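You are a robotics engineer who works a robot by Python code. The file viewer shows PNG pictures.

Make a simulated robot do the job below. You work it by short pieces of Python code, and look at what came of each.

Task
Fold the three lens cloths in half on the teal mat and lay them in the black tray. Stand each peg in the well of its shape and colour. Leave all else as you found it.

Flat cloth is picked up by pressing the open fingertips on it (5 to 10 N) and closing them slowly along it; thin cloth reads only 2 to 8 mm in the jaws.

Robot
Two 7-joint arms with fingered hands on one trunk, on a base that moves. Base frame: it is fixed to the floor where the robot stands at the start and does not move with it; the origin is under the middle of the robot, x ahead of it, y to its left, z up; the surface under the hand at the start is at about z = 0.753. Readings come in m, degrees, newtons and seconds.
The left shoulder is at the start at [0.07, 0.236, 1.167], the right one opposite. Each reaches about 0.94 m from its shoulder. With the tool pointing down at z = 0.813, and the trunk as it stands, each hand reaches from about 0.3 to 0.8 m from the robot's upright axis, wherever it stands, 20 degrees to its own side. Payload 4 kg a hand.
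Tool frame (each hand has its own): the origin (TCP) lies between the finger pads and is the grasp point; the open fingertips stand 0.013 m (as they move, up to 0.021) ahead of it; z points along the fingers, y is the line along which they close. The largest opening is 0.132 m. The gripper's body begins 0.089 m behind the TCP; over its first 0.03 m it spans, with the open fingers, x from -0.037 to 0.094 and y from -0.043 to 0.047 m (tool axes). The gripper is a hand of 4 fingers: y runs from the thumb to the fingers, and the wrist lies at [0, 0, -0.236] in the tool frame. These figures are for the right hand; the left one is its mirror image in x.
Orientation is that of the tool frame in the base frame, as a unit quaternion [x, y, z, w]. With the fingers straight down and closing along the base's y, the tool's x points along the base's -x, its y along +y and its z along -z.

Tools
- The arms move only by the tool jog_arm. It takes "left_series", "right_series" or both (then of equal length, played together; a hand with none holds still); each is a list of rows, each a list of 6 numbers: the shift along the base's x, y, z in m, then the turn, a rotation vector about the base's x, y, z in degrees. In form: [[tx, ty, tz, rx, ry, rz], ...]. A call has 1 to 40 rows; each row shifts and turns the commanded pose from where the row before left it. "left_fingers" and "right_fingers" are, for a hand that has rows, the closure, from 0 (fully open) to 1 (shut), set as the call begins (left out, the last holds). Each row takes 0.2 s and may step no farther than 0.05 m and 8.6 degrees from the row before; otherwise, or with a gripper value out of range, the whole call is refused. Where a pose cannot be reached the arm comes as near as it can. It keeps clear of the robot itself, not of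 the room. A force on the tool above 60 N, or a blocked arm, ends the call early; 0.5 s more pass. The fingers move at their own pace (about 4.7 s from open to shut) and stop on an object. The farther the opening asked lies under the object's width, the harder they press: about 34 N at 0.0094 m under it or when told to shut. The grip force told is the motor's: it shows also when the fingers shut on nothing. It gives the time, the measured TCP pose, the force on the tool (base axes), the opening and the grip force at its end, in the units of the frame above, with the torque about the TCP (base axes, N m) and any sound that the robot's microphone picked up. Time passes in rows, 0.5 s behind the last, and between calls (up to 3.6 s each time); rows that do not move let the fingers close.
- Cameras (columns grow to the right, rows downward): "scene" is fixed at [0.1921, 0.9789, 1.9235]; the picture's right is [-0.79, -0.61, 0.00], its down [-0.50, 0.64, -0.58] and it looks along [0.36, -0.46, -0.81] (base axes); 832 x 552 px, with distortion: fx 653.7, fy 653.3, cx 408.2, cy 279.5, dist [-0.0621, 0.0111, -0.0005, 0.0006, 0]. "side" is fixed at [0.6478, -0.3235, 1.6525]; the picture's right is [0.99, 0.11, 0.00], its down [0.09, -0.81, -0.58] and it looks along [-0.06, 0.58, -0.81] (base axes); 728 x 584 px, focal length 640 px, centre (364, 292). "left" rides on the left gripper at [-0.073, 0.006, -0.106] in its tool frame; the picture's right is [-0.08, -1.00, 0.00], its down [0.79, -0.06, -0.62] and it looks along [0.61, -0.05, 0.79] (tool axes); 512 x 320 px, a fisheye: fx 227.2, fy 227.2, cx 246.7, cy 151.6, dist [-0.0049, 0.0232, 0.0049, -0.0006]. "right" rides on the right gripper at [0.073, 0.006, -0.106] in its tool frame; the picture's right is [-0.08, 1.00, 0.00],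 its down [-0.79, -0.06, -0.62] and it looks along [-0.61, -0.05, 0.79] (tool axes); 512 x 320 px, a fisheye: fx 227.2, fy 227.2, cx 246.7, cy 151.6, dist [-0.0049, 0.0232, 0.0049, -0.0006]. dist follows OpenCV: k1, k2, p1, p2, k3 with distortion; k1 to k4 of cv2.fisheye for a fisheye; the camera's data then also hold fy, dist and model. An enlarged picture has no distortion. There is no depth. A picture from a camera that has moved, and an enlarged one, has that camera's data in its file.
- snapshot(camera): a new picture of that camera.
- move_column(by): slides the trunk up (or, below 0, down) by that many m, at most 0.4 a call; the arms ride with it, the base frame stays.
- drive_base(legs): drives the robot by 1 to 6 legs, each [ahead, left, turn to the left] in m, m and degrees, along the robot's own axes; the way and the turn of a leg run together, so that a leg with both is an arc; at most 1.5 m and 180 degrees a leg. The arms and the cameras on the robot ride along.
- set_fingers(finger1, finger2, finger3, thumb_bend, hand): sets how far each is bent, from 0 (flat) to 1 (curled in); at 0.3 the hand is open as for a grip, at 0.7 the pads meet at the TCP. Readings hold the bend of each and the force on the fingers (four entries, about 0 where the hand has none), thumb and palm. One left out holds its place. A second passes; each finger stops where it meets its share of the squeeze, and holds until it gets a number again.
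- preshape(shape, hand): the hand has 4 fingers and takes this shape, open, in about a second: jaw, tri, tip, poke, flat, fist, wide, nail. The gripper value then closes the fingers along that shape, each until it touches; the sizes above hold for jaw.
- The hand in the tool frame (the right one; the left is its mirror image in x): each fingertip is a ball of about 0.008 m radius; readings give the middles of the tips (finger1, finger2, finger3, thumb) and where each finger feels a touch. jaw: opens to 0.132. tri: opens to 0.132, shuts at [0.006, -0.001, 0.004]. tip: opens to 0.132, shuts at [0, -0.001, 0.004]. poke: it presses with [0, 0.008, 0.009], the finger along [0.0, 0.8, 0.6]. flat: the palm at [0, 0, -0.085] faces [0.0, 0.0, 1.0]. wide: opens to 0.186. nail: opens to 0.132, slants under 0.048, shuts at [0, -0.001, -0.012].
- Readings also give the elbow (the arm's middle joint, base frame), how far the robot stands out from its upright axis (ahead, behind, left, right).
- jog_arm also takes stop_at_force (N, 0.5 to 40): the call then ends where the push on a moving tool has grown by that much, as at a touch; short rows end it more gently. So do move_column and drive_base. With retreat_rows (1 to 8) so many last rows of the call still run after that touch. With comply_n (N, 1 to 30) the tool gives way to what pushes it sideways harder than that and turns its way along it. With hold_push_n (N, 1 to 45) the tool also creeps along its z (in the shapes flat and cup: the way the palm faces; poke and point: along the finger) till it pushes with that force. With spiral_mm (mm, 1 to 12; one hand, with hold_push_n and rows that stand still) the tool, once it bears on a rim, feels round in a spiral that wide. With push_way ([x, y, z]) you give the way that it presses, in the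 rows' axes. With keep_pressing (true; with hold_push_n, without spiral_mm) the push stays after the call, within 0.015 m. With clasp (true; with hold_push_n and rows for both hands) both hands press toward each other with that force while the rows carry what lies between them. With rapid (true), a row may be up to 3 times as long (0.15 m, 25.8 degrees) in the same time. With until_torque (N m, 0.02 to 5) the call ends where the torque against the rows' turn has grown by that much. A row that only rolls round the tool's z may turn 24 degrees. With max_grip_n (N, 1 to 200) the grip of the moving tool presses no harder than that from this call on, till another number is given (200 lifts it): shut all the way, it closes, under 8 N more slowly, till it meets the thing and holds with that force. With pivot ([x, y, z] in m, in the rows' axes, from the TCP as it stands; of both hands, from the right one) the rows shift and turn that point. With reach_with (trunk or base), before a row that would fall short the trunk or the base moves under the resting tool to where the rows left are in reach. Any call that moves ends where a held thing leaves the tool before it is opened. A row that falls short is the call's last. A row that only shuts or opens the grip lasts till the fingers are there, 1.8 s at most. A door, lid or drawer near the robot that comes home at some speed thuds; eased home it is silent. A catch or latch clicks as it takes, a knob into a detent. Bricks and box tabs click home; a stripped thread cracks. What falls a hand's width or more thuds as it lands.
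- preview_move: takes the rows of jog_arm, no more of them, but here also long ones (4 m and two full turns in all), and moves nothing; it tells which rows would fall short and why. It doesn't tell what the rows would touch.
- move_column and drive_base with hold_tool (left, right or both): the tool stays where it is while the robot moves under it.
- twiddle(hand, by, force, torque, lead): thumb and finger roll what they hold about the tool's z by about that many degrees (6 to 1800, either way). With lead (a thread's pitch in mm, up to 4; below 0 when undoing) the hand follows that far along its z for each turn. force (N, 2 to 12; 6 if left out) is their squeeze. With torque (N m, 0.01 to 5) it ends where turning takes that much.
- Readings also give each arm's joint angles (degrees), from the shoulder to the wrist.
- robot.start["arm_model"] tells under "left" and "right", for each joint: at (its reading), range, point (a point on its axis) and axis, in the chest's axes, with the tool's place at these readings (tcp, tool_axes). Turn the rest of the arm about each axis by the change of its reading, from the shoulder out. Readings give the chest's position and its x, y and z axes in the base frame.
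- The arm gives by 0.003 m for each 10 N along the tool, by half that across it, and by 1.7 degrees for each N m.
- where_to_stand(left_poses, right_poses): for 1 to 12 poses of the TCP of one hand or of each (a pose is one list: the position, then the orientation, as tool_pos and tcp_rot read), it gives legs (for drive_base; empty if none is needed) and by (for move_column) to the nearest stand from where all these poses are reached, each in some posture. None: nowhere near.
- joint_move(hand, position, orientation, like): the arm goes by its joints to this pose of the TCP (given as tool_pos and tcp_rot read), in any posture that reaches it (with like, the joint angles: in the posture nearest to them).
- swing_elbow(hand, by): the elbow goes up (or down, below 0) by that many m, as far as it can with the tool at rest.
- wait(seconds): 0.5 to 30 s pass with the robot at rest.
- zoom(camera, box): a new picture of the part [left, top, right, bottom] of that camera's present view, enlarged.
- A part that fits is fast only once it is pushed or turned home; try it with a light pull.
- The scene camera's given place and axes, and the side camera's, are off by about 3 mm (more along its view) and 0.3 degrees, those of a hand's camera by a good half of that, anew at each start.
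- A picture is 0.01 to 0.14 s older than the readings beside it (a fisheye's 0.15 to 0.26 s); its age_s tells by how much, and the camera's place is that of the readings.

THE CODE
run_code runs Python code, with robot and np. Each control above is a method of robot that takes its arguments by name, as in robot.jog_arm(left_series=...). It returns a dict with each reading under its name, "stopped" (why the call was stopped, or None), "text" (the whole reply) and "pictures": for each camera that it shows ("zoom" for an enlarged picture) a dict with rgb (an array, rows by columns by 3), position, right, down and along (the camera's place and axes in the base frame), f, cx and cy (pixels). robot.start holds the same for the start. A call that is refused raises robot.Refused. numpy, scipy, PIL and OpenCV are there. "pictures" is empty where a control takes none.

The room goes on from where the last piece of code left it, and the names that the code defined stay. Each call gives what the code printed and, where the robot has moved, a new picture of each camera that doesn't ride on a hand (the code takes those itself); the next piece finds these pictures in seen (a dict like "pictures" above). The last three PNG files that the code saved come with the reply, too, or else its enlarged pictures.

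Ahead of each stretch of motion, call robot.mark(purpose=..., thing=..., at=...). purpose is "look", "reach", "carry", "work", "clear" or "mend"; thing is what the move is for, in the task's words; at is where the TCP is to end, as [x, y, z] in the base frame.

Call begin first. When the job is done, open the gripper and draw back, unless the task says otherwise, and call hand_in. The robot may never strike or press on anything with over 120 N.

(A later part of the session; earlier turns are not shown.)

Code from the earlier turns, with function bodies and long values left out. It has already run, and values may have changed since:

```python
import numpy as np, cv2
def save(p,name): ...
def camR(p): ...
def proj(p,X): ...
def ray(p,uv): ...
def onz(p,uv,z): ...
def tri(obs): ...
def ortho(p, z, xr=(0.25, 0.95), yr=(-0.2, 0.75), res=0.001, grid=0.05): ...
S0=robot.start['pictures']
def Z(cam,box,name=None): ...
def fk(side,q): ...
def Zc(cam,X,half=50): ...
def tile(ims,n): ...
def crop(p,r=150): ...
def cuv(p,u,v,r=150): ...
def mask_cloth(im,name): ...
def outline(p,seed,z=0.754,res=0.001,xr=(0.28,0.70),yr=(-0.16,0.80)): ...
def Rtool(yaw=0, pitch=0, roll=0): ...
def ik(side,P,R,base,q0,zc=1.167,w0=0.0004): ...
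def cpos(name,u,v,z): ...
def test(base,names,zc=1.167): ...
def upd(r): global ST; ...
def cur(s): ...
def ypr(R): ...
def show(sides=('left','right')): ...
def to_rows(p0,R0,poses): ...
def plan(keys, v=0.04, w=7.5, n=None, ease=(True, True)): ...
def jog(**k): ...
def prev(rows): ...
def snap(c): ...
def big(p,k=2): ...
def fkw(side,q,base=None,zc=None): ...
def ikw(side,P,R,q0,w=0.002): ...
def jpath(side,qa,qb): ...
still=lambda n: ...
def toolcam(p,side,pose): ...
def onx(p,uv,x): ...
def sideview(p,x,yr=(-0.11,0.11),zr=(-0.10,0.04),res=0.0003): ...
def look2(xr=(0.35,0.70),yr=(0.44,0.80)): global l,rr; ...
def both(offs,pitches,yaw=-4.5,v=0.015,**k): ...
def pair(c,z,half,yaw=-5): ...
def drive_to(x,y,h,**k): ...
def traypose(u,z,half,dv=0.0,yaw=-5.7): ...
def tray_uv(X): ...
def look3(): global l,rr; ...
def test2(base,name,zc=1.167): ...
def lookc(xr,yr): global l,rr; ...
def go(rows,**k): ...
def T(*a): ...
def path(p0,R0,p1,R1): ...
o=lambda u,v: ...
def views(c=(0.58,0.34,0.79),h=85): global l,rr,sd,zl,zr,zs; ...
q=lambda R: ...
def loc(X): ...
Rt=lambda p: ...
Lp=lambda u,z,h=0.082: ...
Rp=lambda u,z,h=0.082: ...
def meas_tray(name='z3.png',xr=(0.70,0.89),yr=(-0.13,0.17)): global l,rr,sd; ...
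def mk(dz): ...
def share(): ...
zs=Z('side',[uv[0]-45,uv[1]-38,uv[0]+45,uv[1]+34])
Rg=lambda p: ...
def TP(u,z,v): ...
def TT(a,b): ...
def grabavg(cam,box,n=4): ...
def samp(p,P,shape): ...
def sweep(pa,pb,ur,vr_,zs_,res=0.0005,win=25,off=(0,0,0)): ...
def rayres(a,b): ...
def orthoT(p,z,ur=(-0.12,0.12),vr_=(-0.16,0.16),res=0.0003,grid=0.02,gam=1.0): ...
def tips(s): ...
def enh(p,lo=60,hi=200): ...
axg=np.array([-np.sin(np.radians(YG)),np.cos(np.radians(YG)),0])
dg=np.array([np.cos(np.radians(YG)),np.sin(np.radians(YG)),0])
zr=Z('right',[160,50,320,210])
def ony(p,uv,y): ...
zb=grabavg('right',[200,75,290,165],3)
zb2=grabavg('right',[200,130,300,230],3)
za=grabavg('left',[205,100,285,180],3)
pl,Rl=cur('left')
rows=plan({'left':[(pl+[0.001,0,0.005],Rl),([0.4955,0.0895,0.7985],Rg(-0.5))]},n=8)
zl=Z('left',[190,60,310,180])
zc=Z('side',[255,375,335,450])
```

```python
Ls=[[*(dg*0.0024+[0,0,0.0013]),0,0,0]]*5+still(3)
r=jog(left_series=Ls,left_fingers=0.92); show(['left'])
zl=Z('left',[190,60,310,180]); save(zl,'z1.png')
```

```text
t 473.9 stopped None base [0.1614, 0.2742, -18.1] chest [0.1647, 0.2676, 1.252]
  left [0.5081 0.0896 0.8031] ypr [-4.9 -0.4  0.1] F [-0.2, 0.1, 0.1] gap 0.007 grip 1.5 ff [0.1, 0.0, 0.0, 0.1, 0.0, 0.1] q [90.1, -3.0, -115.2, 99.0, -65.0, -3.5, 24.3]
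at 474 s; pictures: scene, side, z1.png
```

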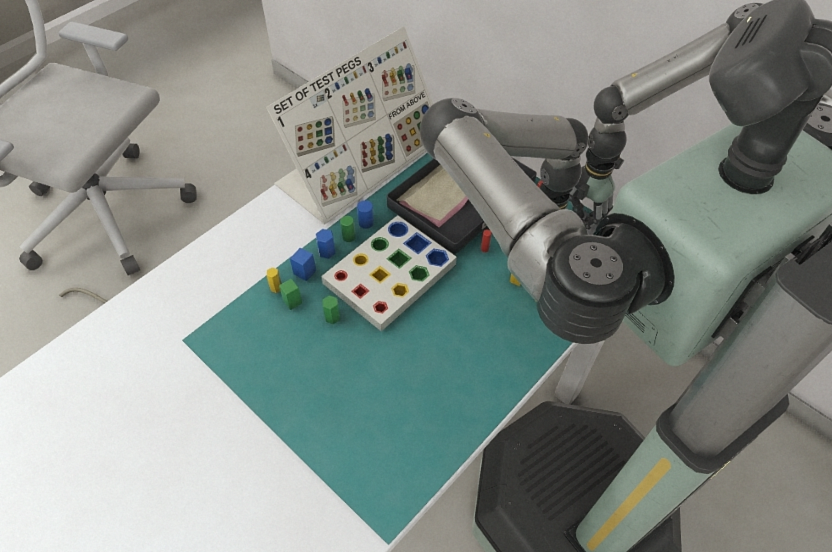

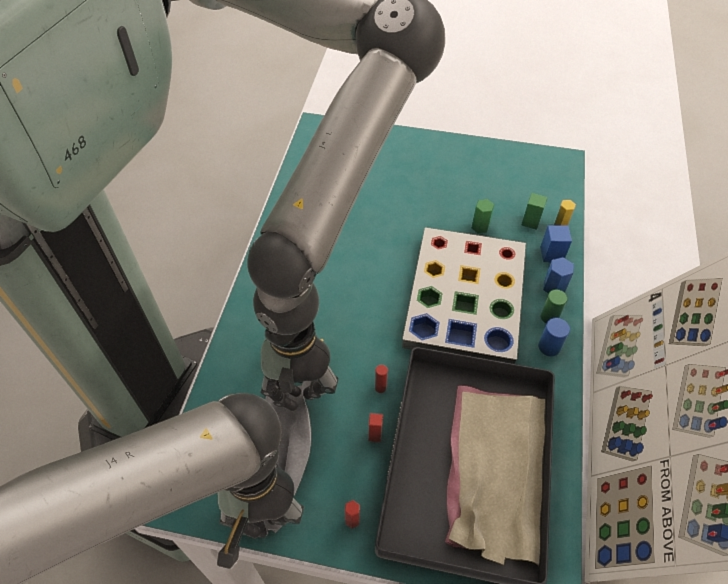

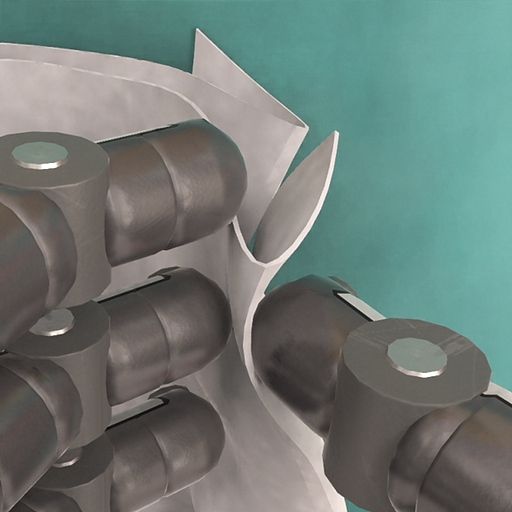

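```python
for hnd in ['left','right']:
    upd(robot.set_fingers(finger1=0.69,finger2=0.735,finger3=0.69,thumb_bend=0.725,hand=hnd))
robot.mark(purpose='mend',thing='grey lens cloth',at=[0.51,0.005,0.97])
sp=0.174
kl=[([0.503,0.090,0.815],Rg(0)),([0.487,0.092,0.86],Rg(1)),([0.495,0.092,0.92],Rg(3)),([0.520,0.090,0.968],Rg(4))]
kr=[([0.486,-0.080,0.795],Rg(0)),([0.473,-0.081,0.855],Rg(1)),([0.480,-0.081,0.918],Rg(3)),([0.505,-0.083,0.966],Rg(4))]
print([round(np.linalg.norm(np.array(a[0])-b[0]),4) for a,b in zip(kl,kr)])
rows=plan({'left':kl,'right':kr},v=0.016)
r=go(rows); show()
views((0.51,0.0,0.85),130)
zd=Zc('scene',[0.52,0.05,0.84],70); save(zd,'z3.png')
```

```text
[np.float64(0.172), np.float64(0.1736), np.float64(0.1737), np.float64(0.1737)]
t 479.3 stopped None base [0.1614, 0.2742, -18.1] chest [0.1645, 0.2675, 1.2527]
  left [0.5205 0.0896 0.9681] ypr [-5.1  4.  -0.1] F [0.0, 0.3, 0.1] gap 0.0154 grip 0.0 ff [0.1, 0.0, 0.1, 0.0, 0.0, 0.1] q [113.0, -0.4, -106.4, 110.9, -68.7, 12.1, 33.6]
  right [ 0.5052 -0.0836  0.9649] ypr [-5.1  4.   0.1] F [-0.4, 0.3, -0.6] gap 0.015 grip 0.0 ff [0.0, 0.1, 0.0, 0.1, 0.0, 0.0] q [117.7, 49.5, -119.0, 128.4, -71.5, 5.6, -26.9]
at 480 s; pictures: scene, side, z1.png, z2.png, z3.png
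```

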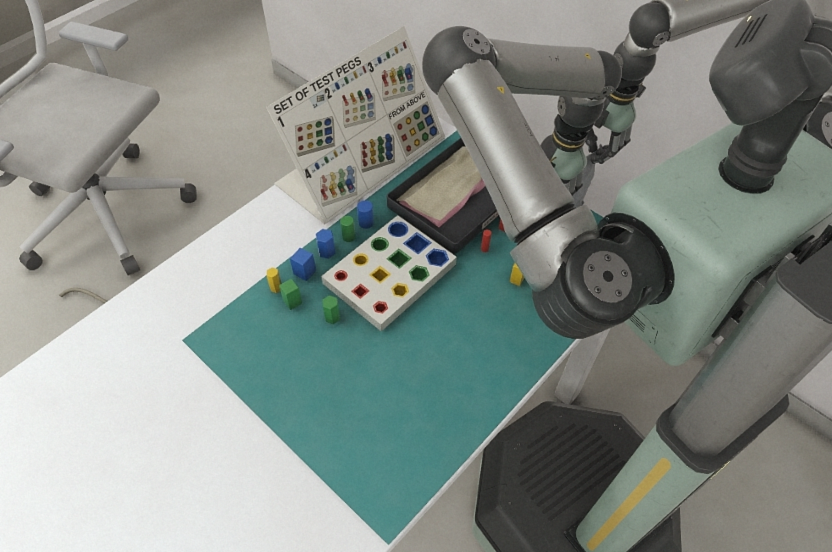

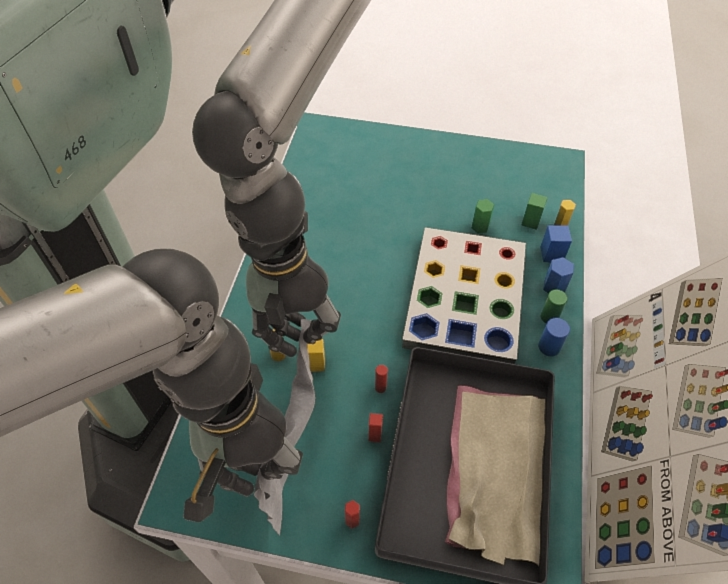

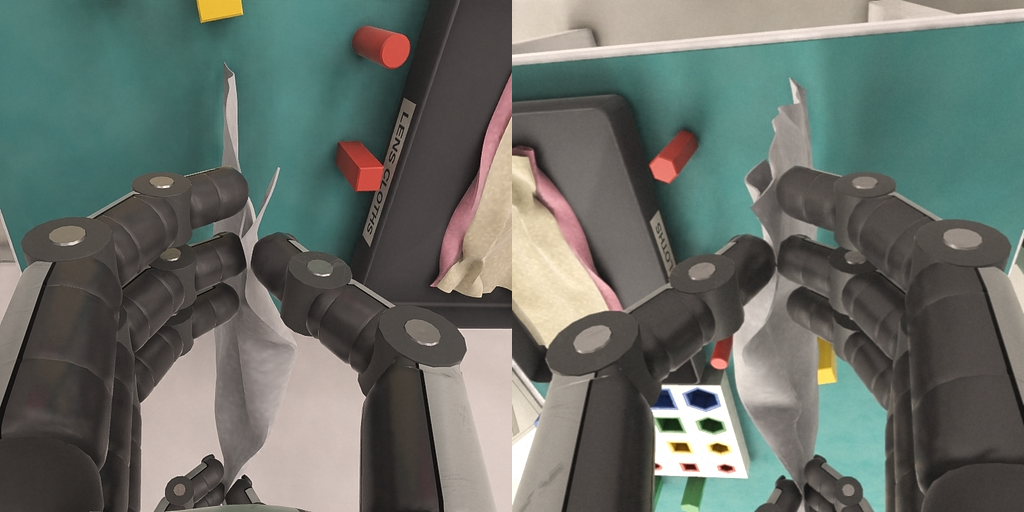

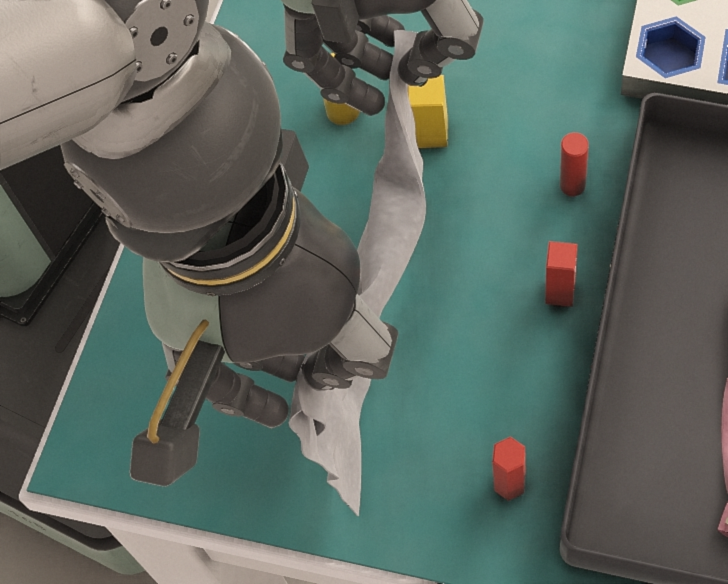

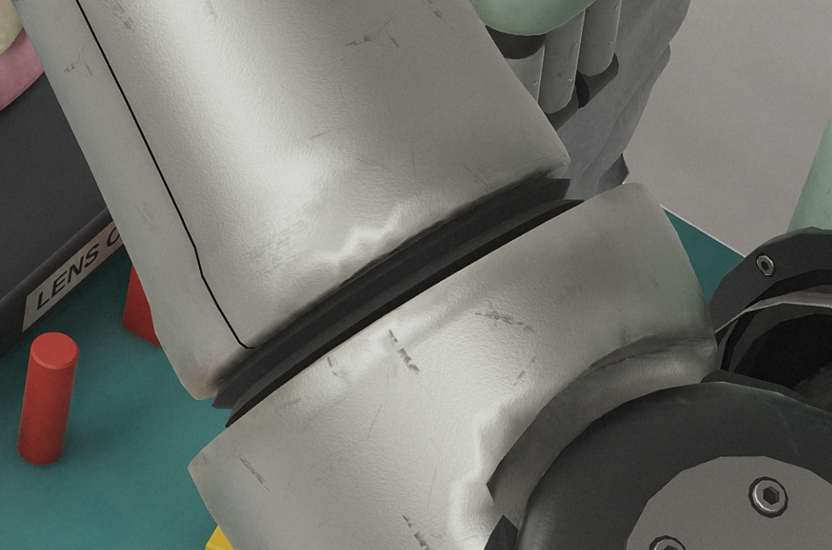

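```python
za=grabavg('right',[200,45,300,145],3); zb=grabavg('left',[195,40,305,150],3); save(tile([enh(za,40,230),enh(zb,40,230)],2),'z1.png')
zc=grabavg('side',[235,465,310,540],3); save(enh(zc,30,210),'z2.png')
zd=grabavg('scene',[570,150,640,220],3); save(enh(zd,20,200),'z3.png')
```

```text
at 486 s; pictures: z1.png, z2.png, z3.png
```

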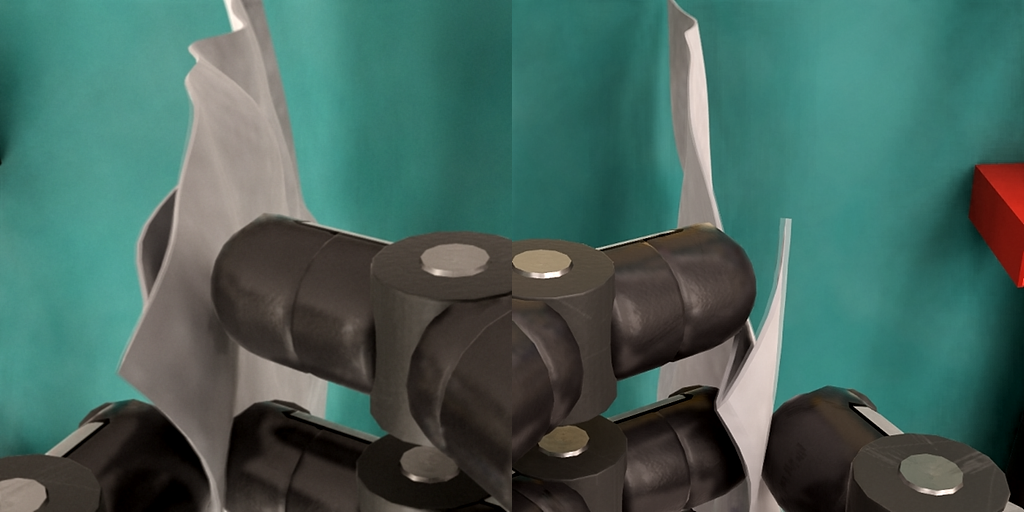

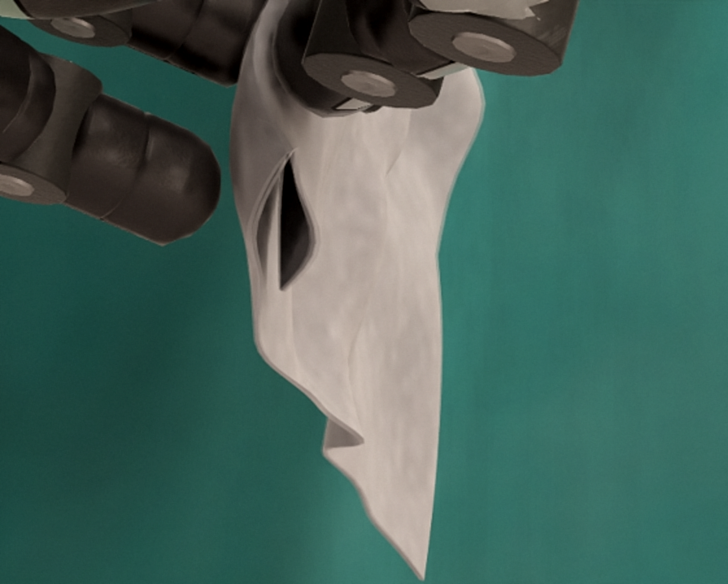

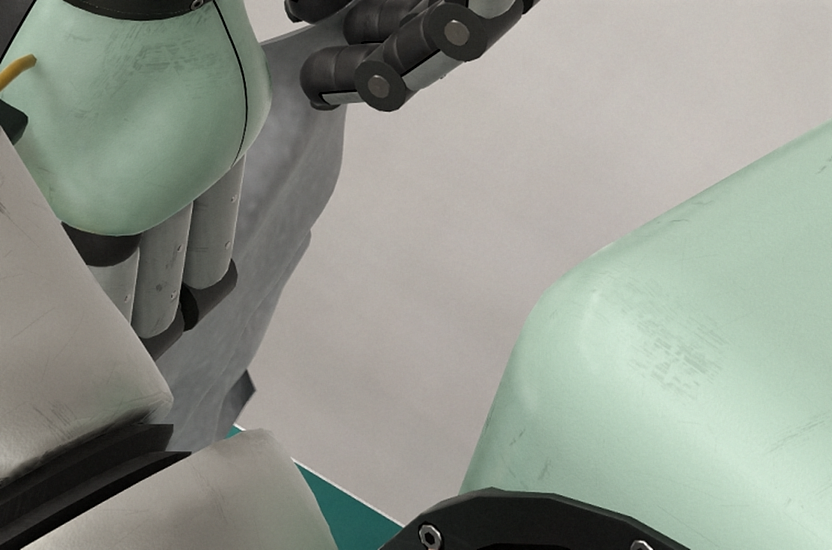

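```python
print('R bottom',end=' '); T((zr,(279,77)),(zc,(423,578)))
print('R kink',end=' '); T((za,(192,45)),(zc,(362,441)))
print('R upper bend',end=' '); T((za,(188,85)),(zc,(258,347)))
print('R crest',end=' '); T((za,(120,372)),(zc,(293,151)))
print('R top corner?',end=' '); T((za,(176,188)),(zc,(283,289)))
print('L bottom',[np.round(onz(zl,(226,63),z)[0],3).tolist() for z in (0.757,0.765,0.775,0.785)])
print('L top corner',[np.round(ony(zb,(273,219),y),3).tolist() for y in (0.11,0.115,0.12)], 'crest',[np.round(ony(zb,(207,412),y),3).tolist() for y in (0.11,0.115,0.12)])
print('front bulge',np.round(onz(zc,(483,105),0.77)[0],3))
```

```text
R bottom [ 0.5117 -0.1075  0.7617] [0.0028 0.0028]
R kink [ 0.5152 -0.1157  0.8729] [0.0022 0.0022]
R upper bend [ 0.5081 -0.1224  0.9336] [0.0003 0.0003]
R crest [ 0.5148 -0.1062  0.9742] [0.0011 0.0011]
R top corner? [ 0.511  -0.1142  0.9409] [0.0021 0.0021]
L bottom [[0.521, 0.117, 0.757], [0.52, 0.118, 0.765], [0.52, 0.12, 0.775], [0.52, 0.121, 0.785]]
L top corner [[0.529, 0.11, 0.934], [0.527, 0.115, 0.947], [0.526, 0.12, 0.96]] crest [[0.516, 0.11, 0.988], [0.516, 0.115, 0.996], [0.516, 0.12, 1.004]]
front bulge [ 0.508 -0.03   0.77 ]
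at 486 s; pictures: none, as the robot has not moved
```

```python
robot.mark(purpose='work',thing='grey lens cloth',at=[0.425,0.01,0.85])
wr=[((0.519,-0.085,0.970),5),((0.500,-0.083,0.945),5),((0.455,-0.079,0.900),2),((0.417,-0.076,0.860),-3)]
sp=0.176
kr=[(np.array(p),Rg(a)) for p,a in wr]; kl=[(np.array(p)+axg*sp+[0,0,dz],Rg(a)) for (p,a),dz in zip(wr,(-0.006,-0.011,-0.011,-0.011))]
rows=plan({'left':kl,'right':kr},v=0.014); print(len(rows['left_series']))
r=go(rows); show()
views((0.47,0.0,0.79),115)
l=snap('left'); rr=snap('right')
save(tile([ortho(p,z,(0.36,0.60),(-0.14,0.19),0.0006) for p,z in ((l,0.757),(rr,0.7545),(zs,0.754))],2),'z3.png')
```

```text
15
t 489.3 stopped None base [0.1614, 0.2742, -18.1] chest [0.1647, 0.2675, 1.2518]
  left [0.4323 0.0991 0.8488] ypr [-4.9 -3.   0.3] F [0.1, 0.1, 0.1] gap 0.0154 grip 0.0 ff [0.0, 0.0, 0.0, 0.1, 0.0, 0.0] q [98.2, -7.2, -113.8, 111.5, -62.2, 1.1, 39.8]
  right [ 0.4171 -0.0753  0.8596] ypr [-4.9 -3.2 -0.2] F [-0.5, 0.8, 0.1] gap 0.015 grip 0.1 ff [0.1, 0.0, 0.0, 0.0, 0.0, 0.0] q [104.9, 51.3, -126.5, 133.4, -67.0, -7.1, -25.9]
at 490 s; pictures: scene, side, z1.png, z2.png, z3.png
```

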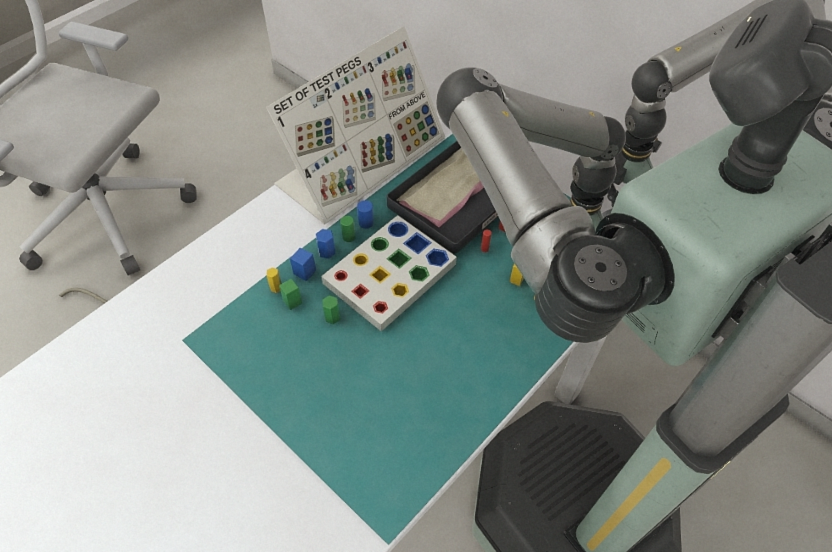

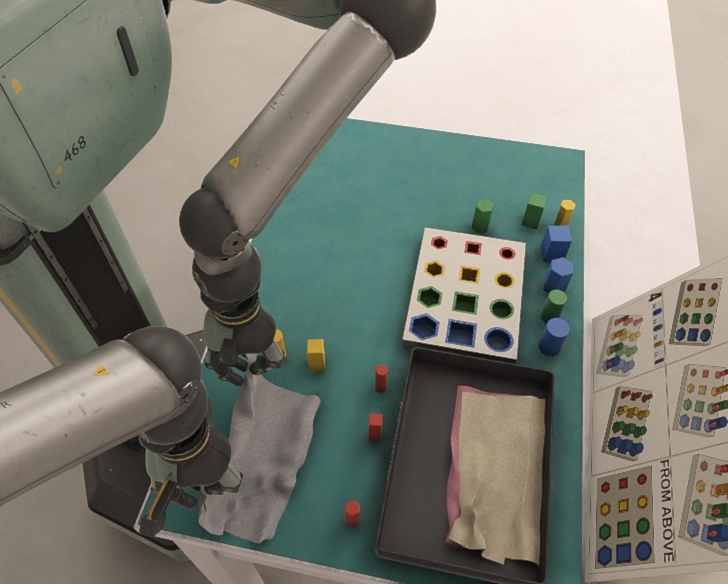

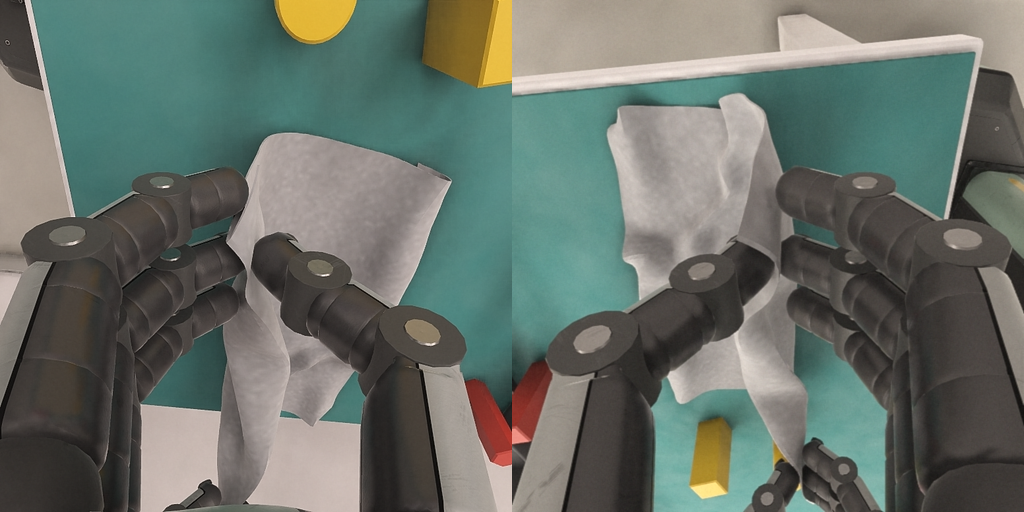

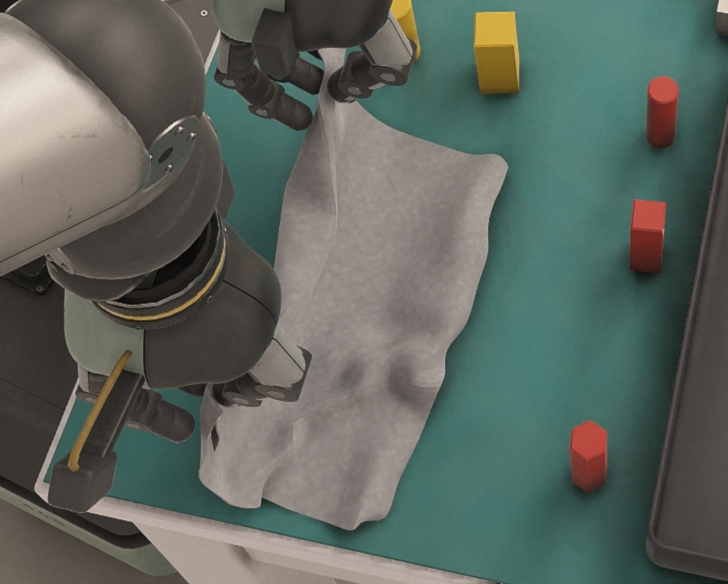

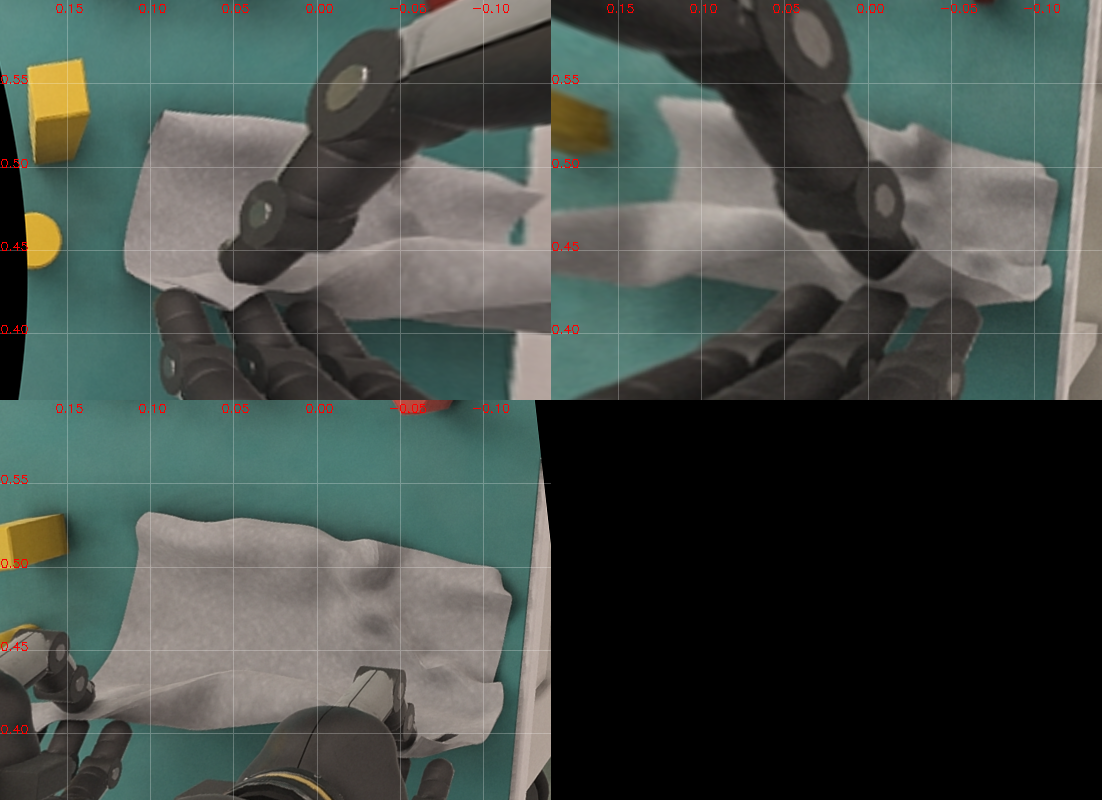

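```python
za=grabavg('left',[270,60,360,150],3); zb=grabavg('right',[150,45,260,155],3); save(tile([enh(za,40,230),enh(zb,40,240)],2),'z1.png')
zc=grabavg('side',[225,440,325,550],3); save(enh(zc,40,190),'z2.png')
zd=grabavg('side',[245,375,335,465],3); save(enh(zd,40,190),'z3.png')
```

```text
at 496 s; pictures: z1.png, z2.png, z3.png
```

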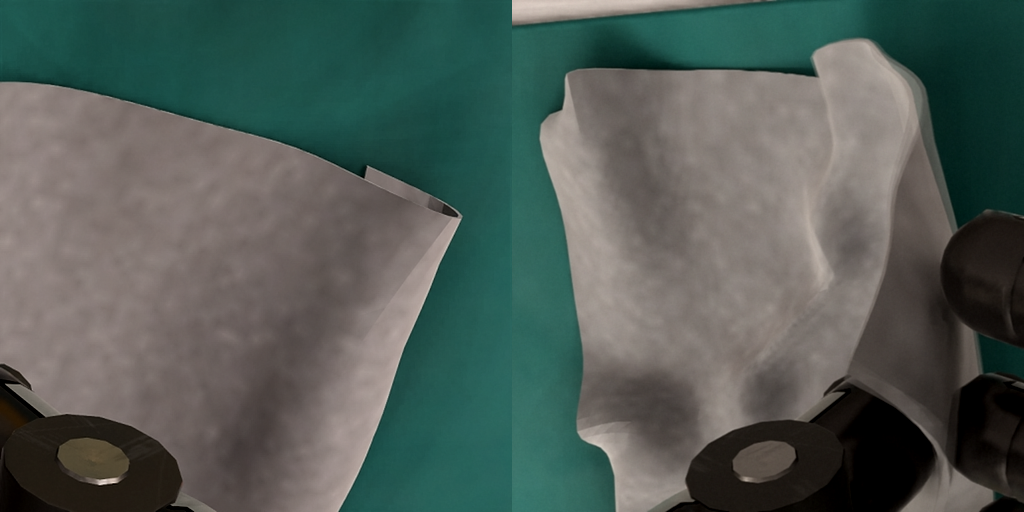

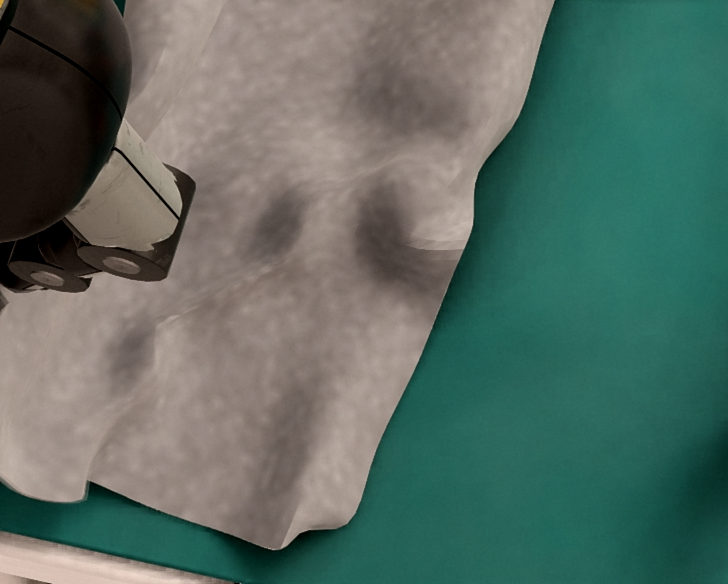

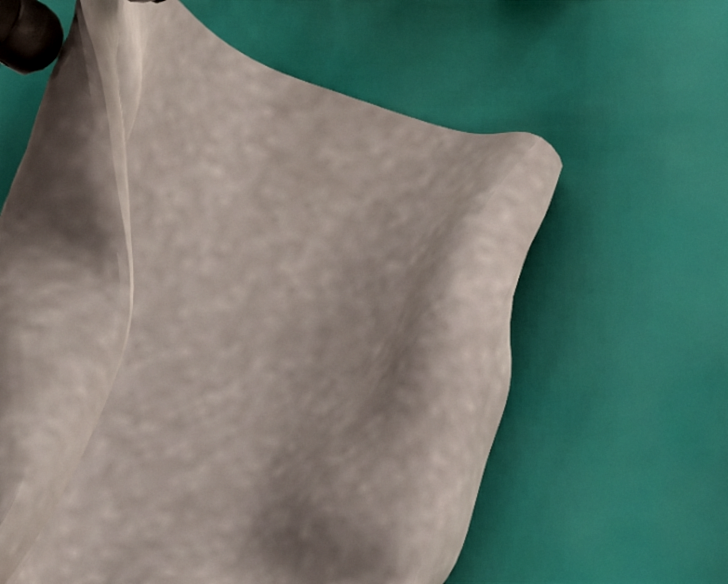

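```python
robot.mark(purpose='mend',thing='grey lens cloth',at=[0.525,0.005,1.01])
wr=[((0.455,-0.079,0.905),0),((0.495,-0.083,0.965),3),((0.512,-0.085,1.012),4)]
kr=[(np.array(p),Rg(a)) for p,a in wr]; kl=[(np.array(p)+axg*0.176+[0,0,dz],Rg(a)) for (p,a),dz in zip(wr,(-0.008,-0.004,-0.003))]
rows=plan({'left':kl,'right':kr},v=0.02); print(len(rows['left_series']))
r=go(rows); show()
zl=Z('left',[170,20,330,180]); zr=Z('right',[170,20,330,180]); save(tile([zl['rgb'],zr['rgb']],2),'z1.png')
zs=Z('side',[215,290,365,555]); save(zs,'z2.png')
zd=Z('scene',[520,110,660,260]); save(zd,'z3.png')
```

```text
12
t 498.9 stopped None base [0.1614, 0.2742, -18.1] chest [0.1648, 0.2679, 1.2516]
  left [0.5271 0.0904 1.0096] ypr [-5.   4.2 -0.4] F [-0.2, 0.3, -0.1] gap 0.0154 grip 0.0 ff [0.1, 0.1, 0.0, 0.0, 0.0, 0.0] q [116.8, 1.8, -102.9, 110.9, -71.1, 16.9, 32.2]
  right [ 0.5113 -0.0852  1.0118] ypr [-4.9  3.9 -0.2] F [-0.3, 0.8, 0.1] gap 0.015 grip 0.1 ff [0.0, 0.0, 0.0, 0.1, 0.0, 0.1] q [126.3, 48.2, -120.3, 127.8, -72.4, 13.6, -26.9]
at 500 s; pictures: scene, side, z1.png, z2.png, z3.png
```

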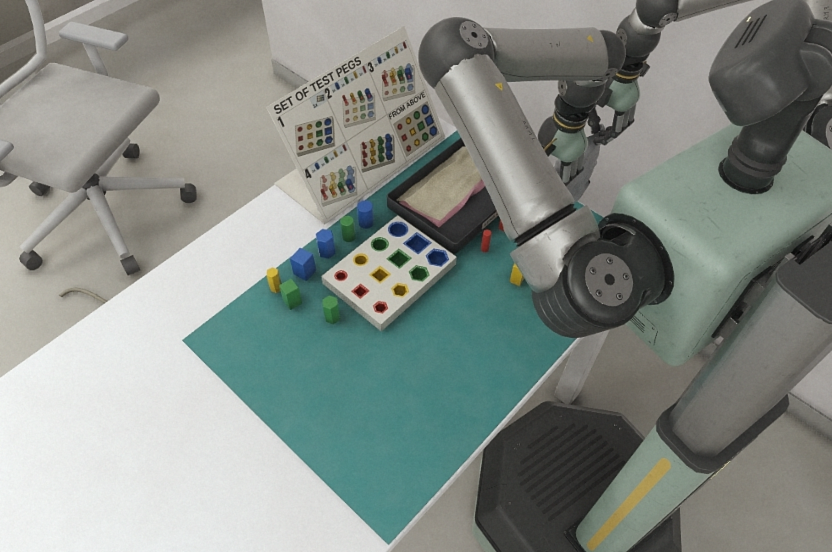

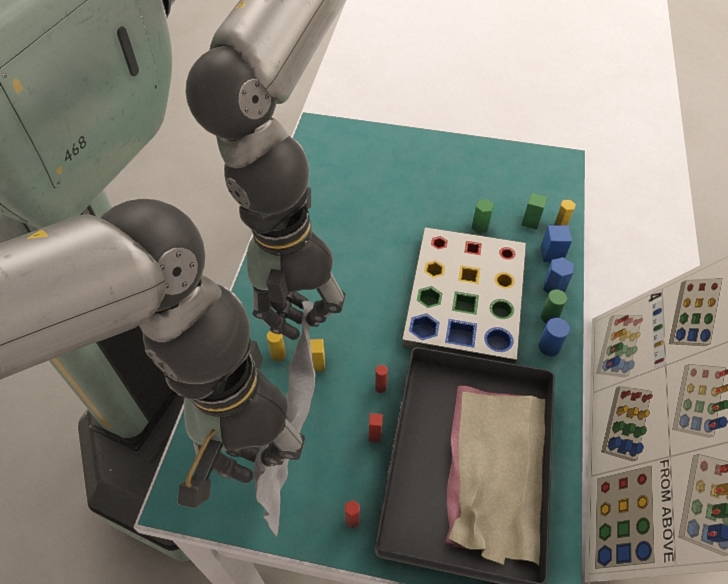

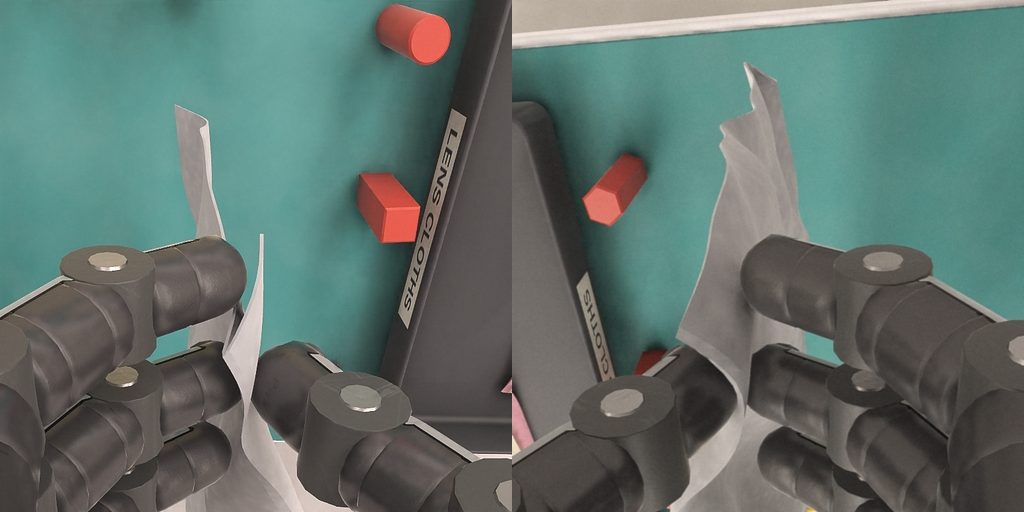

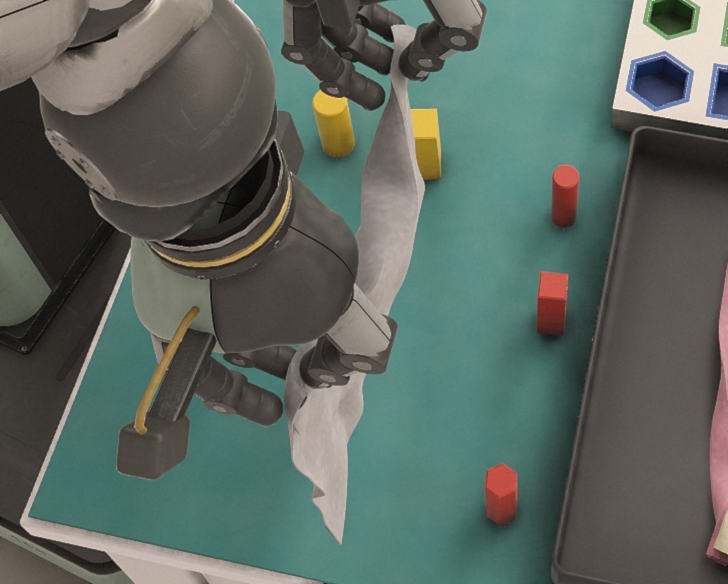

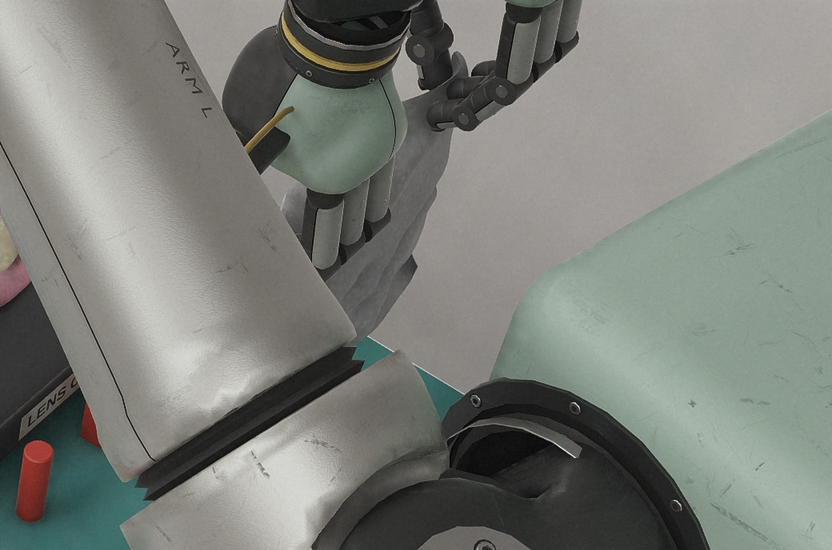

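```python
za=Z('right',[215,25,285,95]); zb=Z('left',[195,35,265,105]); save(tile([enh(za,40,230),enh(zb,40,230)],2),'z1.png')
zc=Z('side',[240,455,310,545]); save(enh(zc,30,210),'z2.png')
zd=Z('scene',[560,160,620,230]); save(enh(zd,20,200),'z3.png')
```

```text
at 504 s; pictures: z1.png, z2.png, z3.png
```

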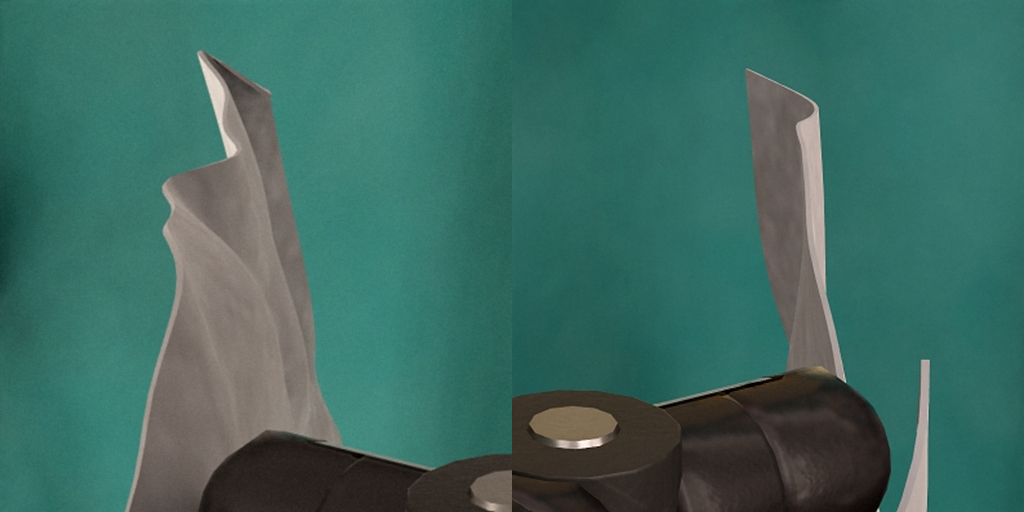

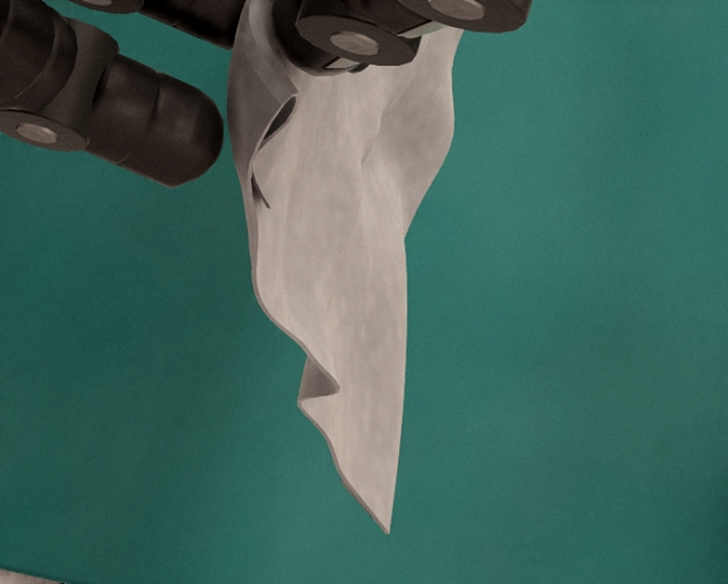

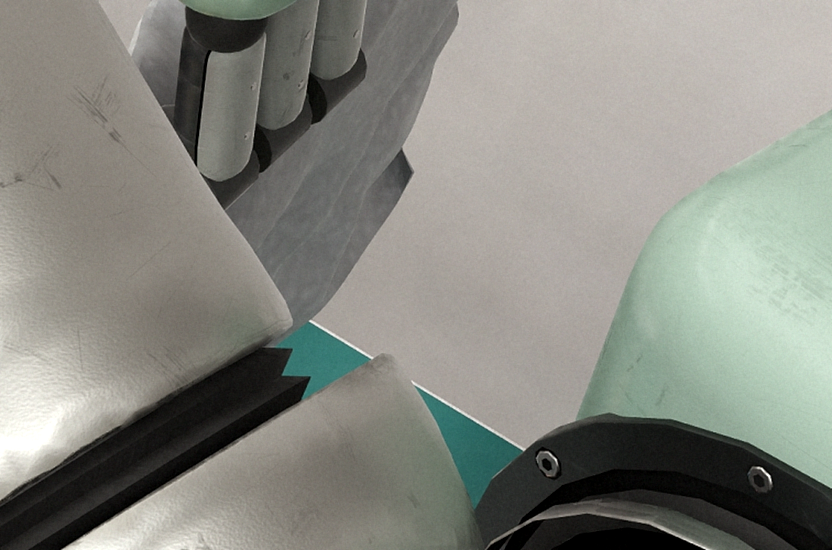

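```python
print('R crease',end=' '); T((za,(200,51)),(zc,(388,532)))
print('R corner',end=' '); T((za,(271,94)),(zd,(412,172)))
print('R kink',end=' '); T((za,(164,186)),(zc,(339,388))); T((za,(237,155)),(zc,(299,403)))
for nm,a in [('L corner',(235,69)),('L crease',(305,107))]:
    print(nm,[np.round(onz(zb,a,z)[0],3).tolist() for z in (0.79,0.80,0.81,0.82,0.83)])
im=ortho(S0['side'],0.754,(0.30,0.65),(-0.15,0.20),0.0005,0.02); save(im,'z1.png')
```

```text
R crease [ 0.5222 -0.1262  0.8451] [0.0016 0.0016]
R corner [ 0.5087 -0.1155  0.8349] [0.0037 0.0037]
R kink [ 0.5213 -0.1218  0.9232] [0.0022 0.0022]
[ 0.5125 -0.1213  0.909 ] [0.0021 0.0021]
L corner [[0.514, 0.102, 0.79], [0.514, 0.104, 0.8], [0.515, 0.106, 0.81], [0.515, 0.108, 0.82], [0.515, 0.11, 0.83]]
L crease [[0.528, 0.095, 0.79], [0.528, 0.097, 0.8], [0.528, 0.099, 0.81], [0.528, 0.101, 0.82], [0.528, 0.103, 0.83]]
at 504 s; pictures: z1.png
```

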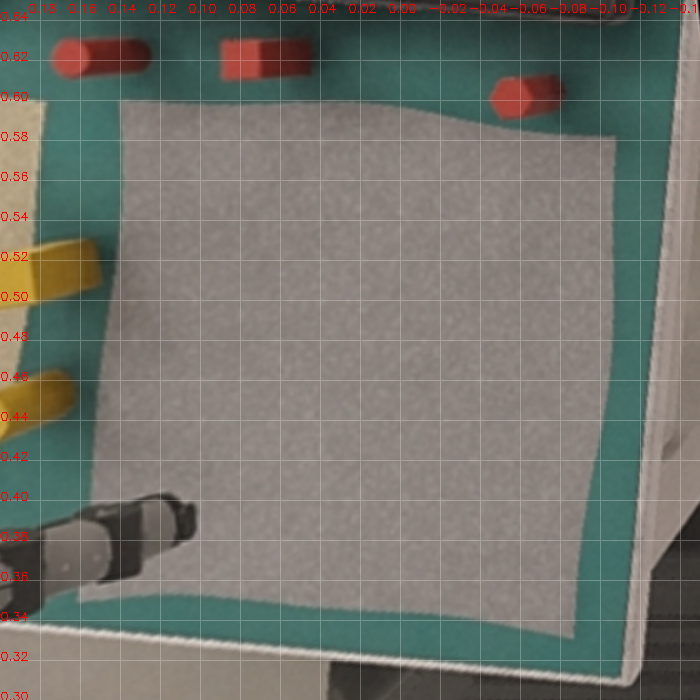

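```python
robot.mark(purpose='work',thing='grey lens cloth',at=[0.475,0.008,0.912])
wr=[((0.538,-0.078,0.975),5),((0.545,-0.077,0.936),6),((0.535,-0.076,0.926),6),((0.502,-0.074,0.922),6),((0.468,-0.072,0.913),5)]
kr=[(np.array(p),Rg(a)) for p,a in wr]; kl=[(np.array(p)+axg*0.178+[0,0,-0.004],Rg(a)) for (p,a) in wr]
rows=plan({'left':kl,'right':kr},v=0.012); print(len(rows['left_series']))
r=go(rows); show()
zl=Z('left',[200,30,360,190]); zr=Z('right',[150,20,310,180]); save(tile([zl['rgb'],zr['rgb']],2),'z1.png')
zs=Z('side',[205,330,365,555]); save(zs,'z2.png')
```

```text
17
t 508.2 stopped None base [0.1614, 0.2742, -18.1] chest [0.1646, 0.267, 1.2532]
  left [0.484  0.1047 0.9086] ypr [-5.   5.2  0.1] F [0.0, 0.3, 0.2] gap 0.0154 grip 0.1 ff [0.1, 0.0, 0.0, 0.0, 0.1, 0.1] q [107.0, -4.1, -110.2, 115.7, -67.1, 2.3, 41.0]
  right [ 0.4686 -0.0726  0.9125] ypr [-5.   5.3  0.1] F [-0.3, 0.7, -0.1] gap 0.015 grip 0.1 ff [0.0, 0.0, 0.0, 0.0, 0.0, 0.0] q [112.0, 51.4, -123.0, 134.9, -67.4, -6.0, -23.8]
at 509 s; pictures: scene, side, z1.png, z2.png
```

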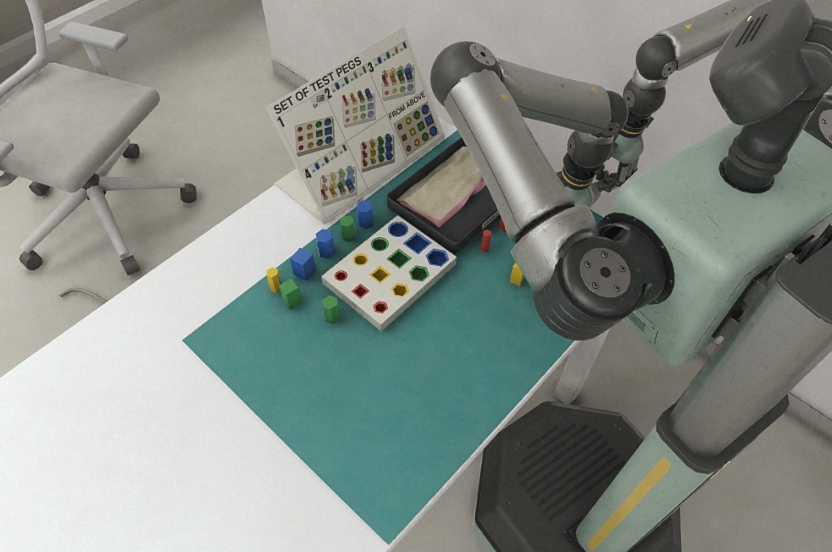

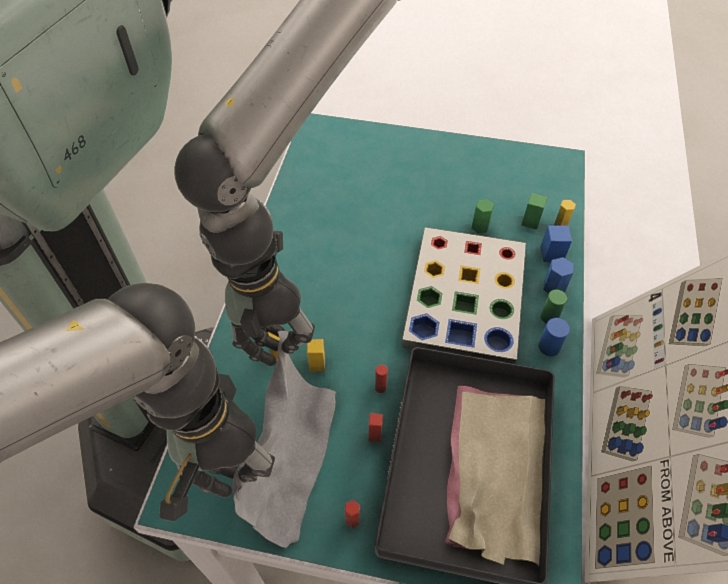

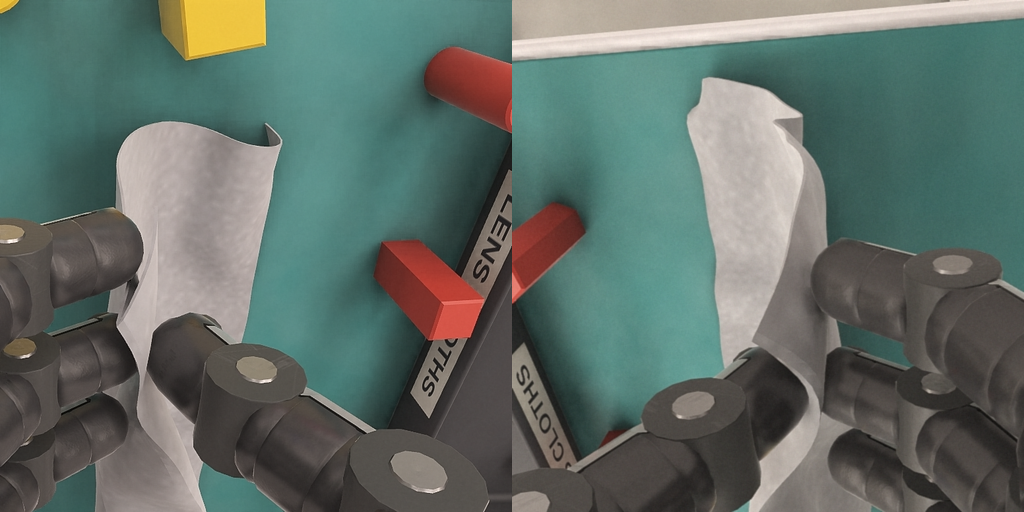

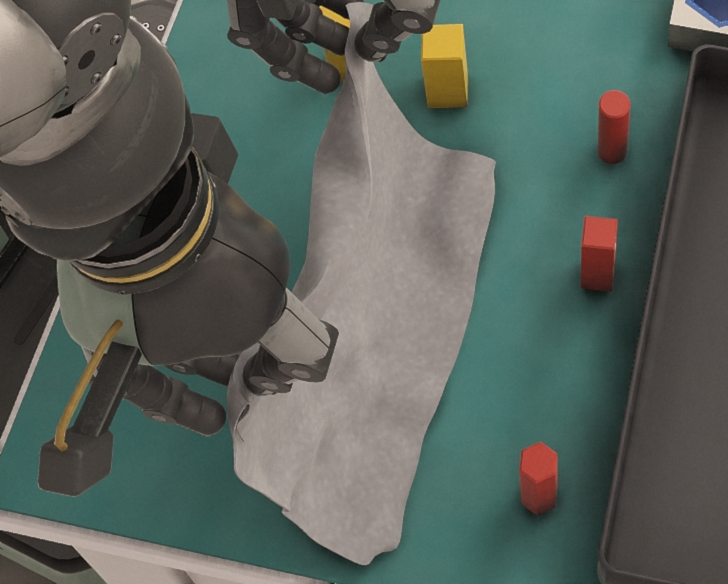

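```python
wr=[((0.440,-0.070,0.908),0)]
kr=[(np.array(p),Rg(a)) for p,a in wr]; kl=[(np.array(p)+axg*0.178+[0,0,-0.004],Rg(a)) for (p,a) in wr]
rows=plan({'left':kl,'right':kr},v=0.008); print(len(rows['left_series']))
r=go(rows); show()
zl=Z('left',[210,30,370,190]); zr=Z('right',[140,20,300,180]); save(tile([zl['rgb'],zr['rgb']],2),'z1.png')
zs=Z('side',[195,330,355,555]); save(zs,'z2.png')
```

```text
6
t 514.4 stopped None base [0.1614, 0.2742, -18.1] chest [0.1646, 0.2672, 1.2531]
  left [0.4549 0.1075 0.9045] ypr [-4.9 -0.3  0.1] F [0.1, 0.2, 0.2] gap 0.0154 grip 0.1 ff [0.0, 0.1, 0.0, 0.1, 0.0, 0.0] q [104.8, -3.4, -108.8, 116.2, -65.9, 4.9, 41.2]
  right [ 0.4397 -0.0698  0.9086] ypr [-5.1 -0.1  0.1] F [-0.2, 0.7, 0.0] gap 0.015 grip 0.1 ff [0.1, 0.0, 0.0, 0.0, 0.0, 0.0] q [111.6, 51.3, -123.1, 135.9, -69.4, -1.9, -22.6]
at 515 s; pictures: scene, side, z1.png, z2.png
```

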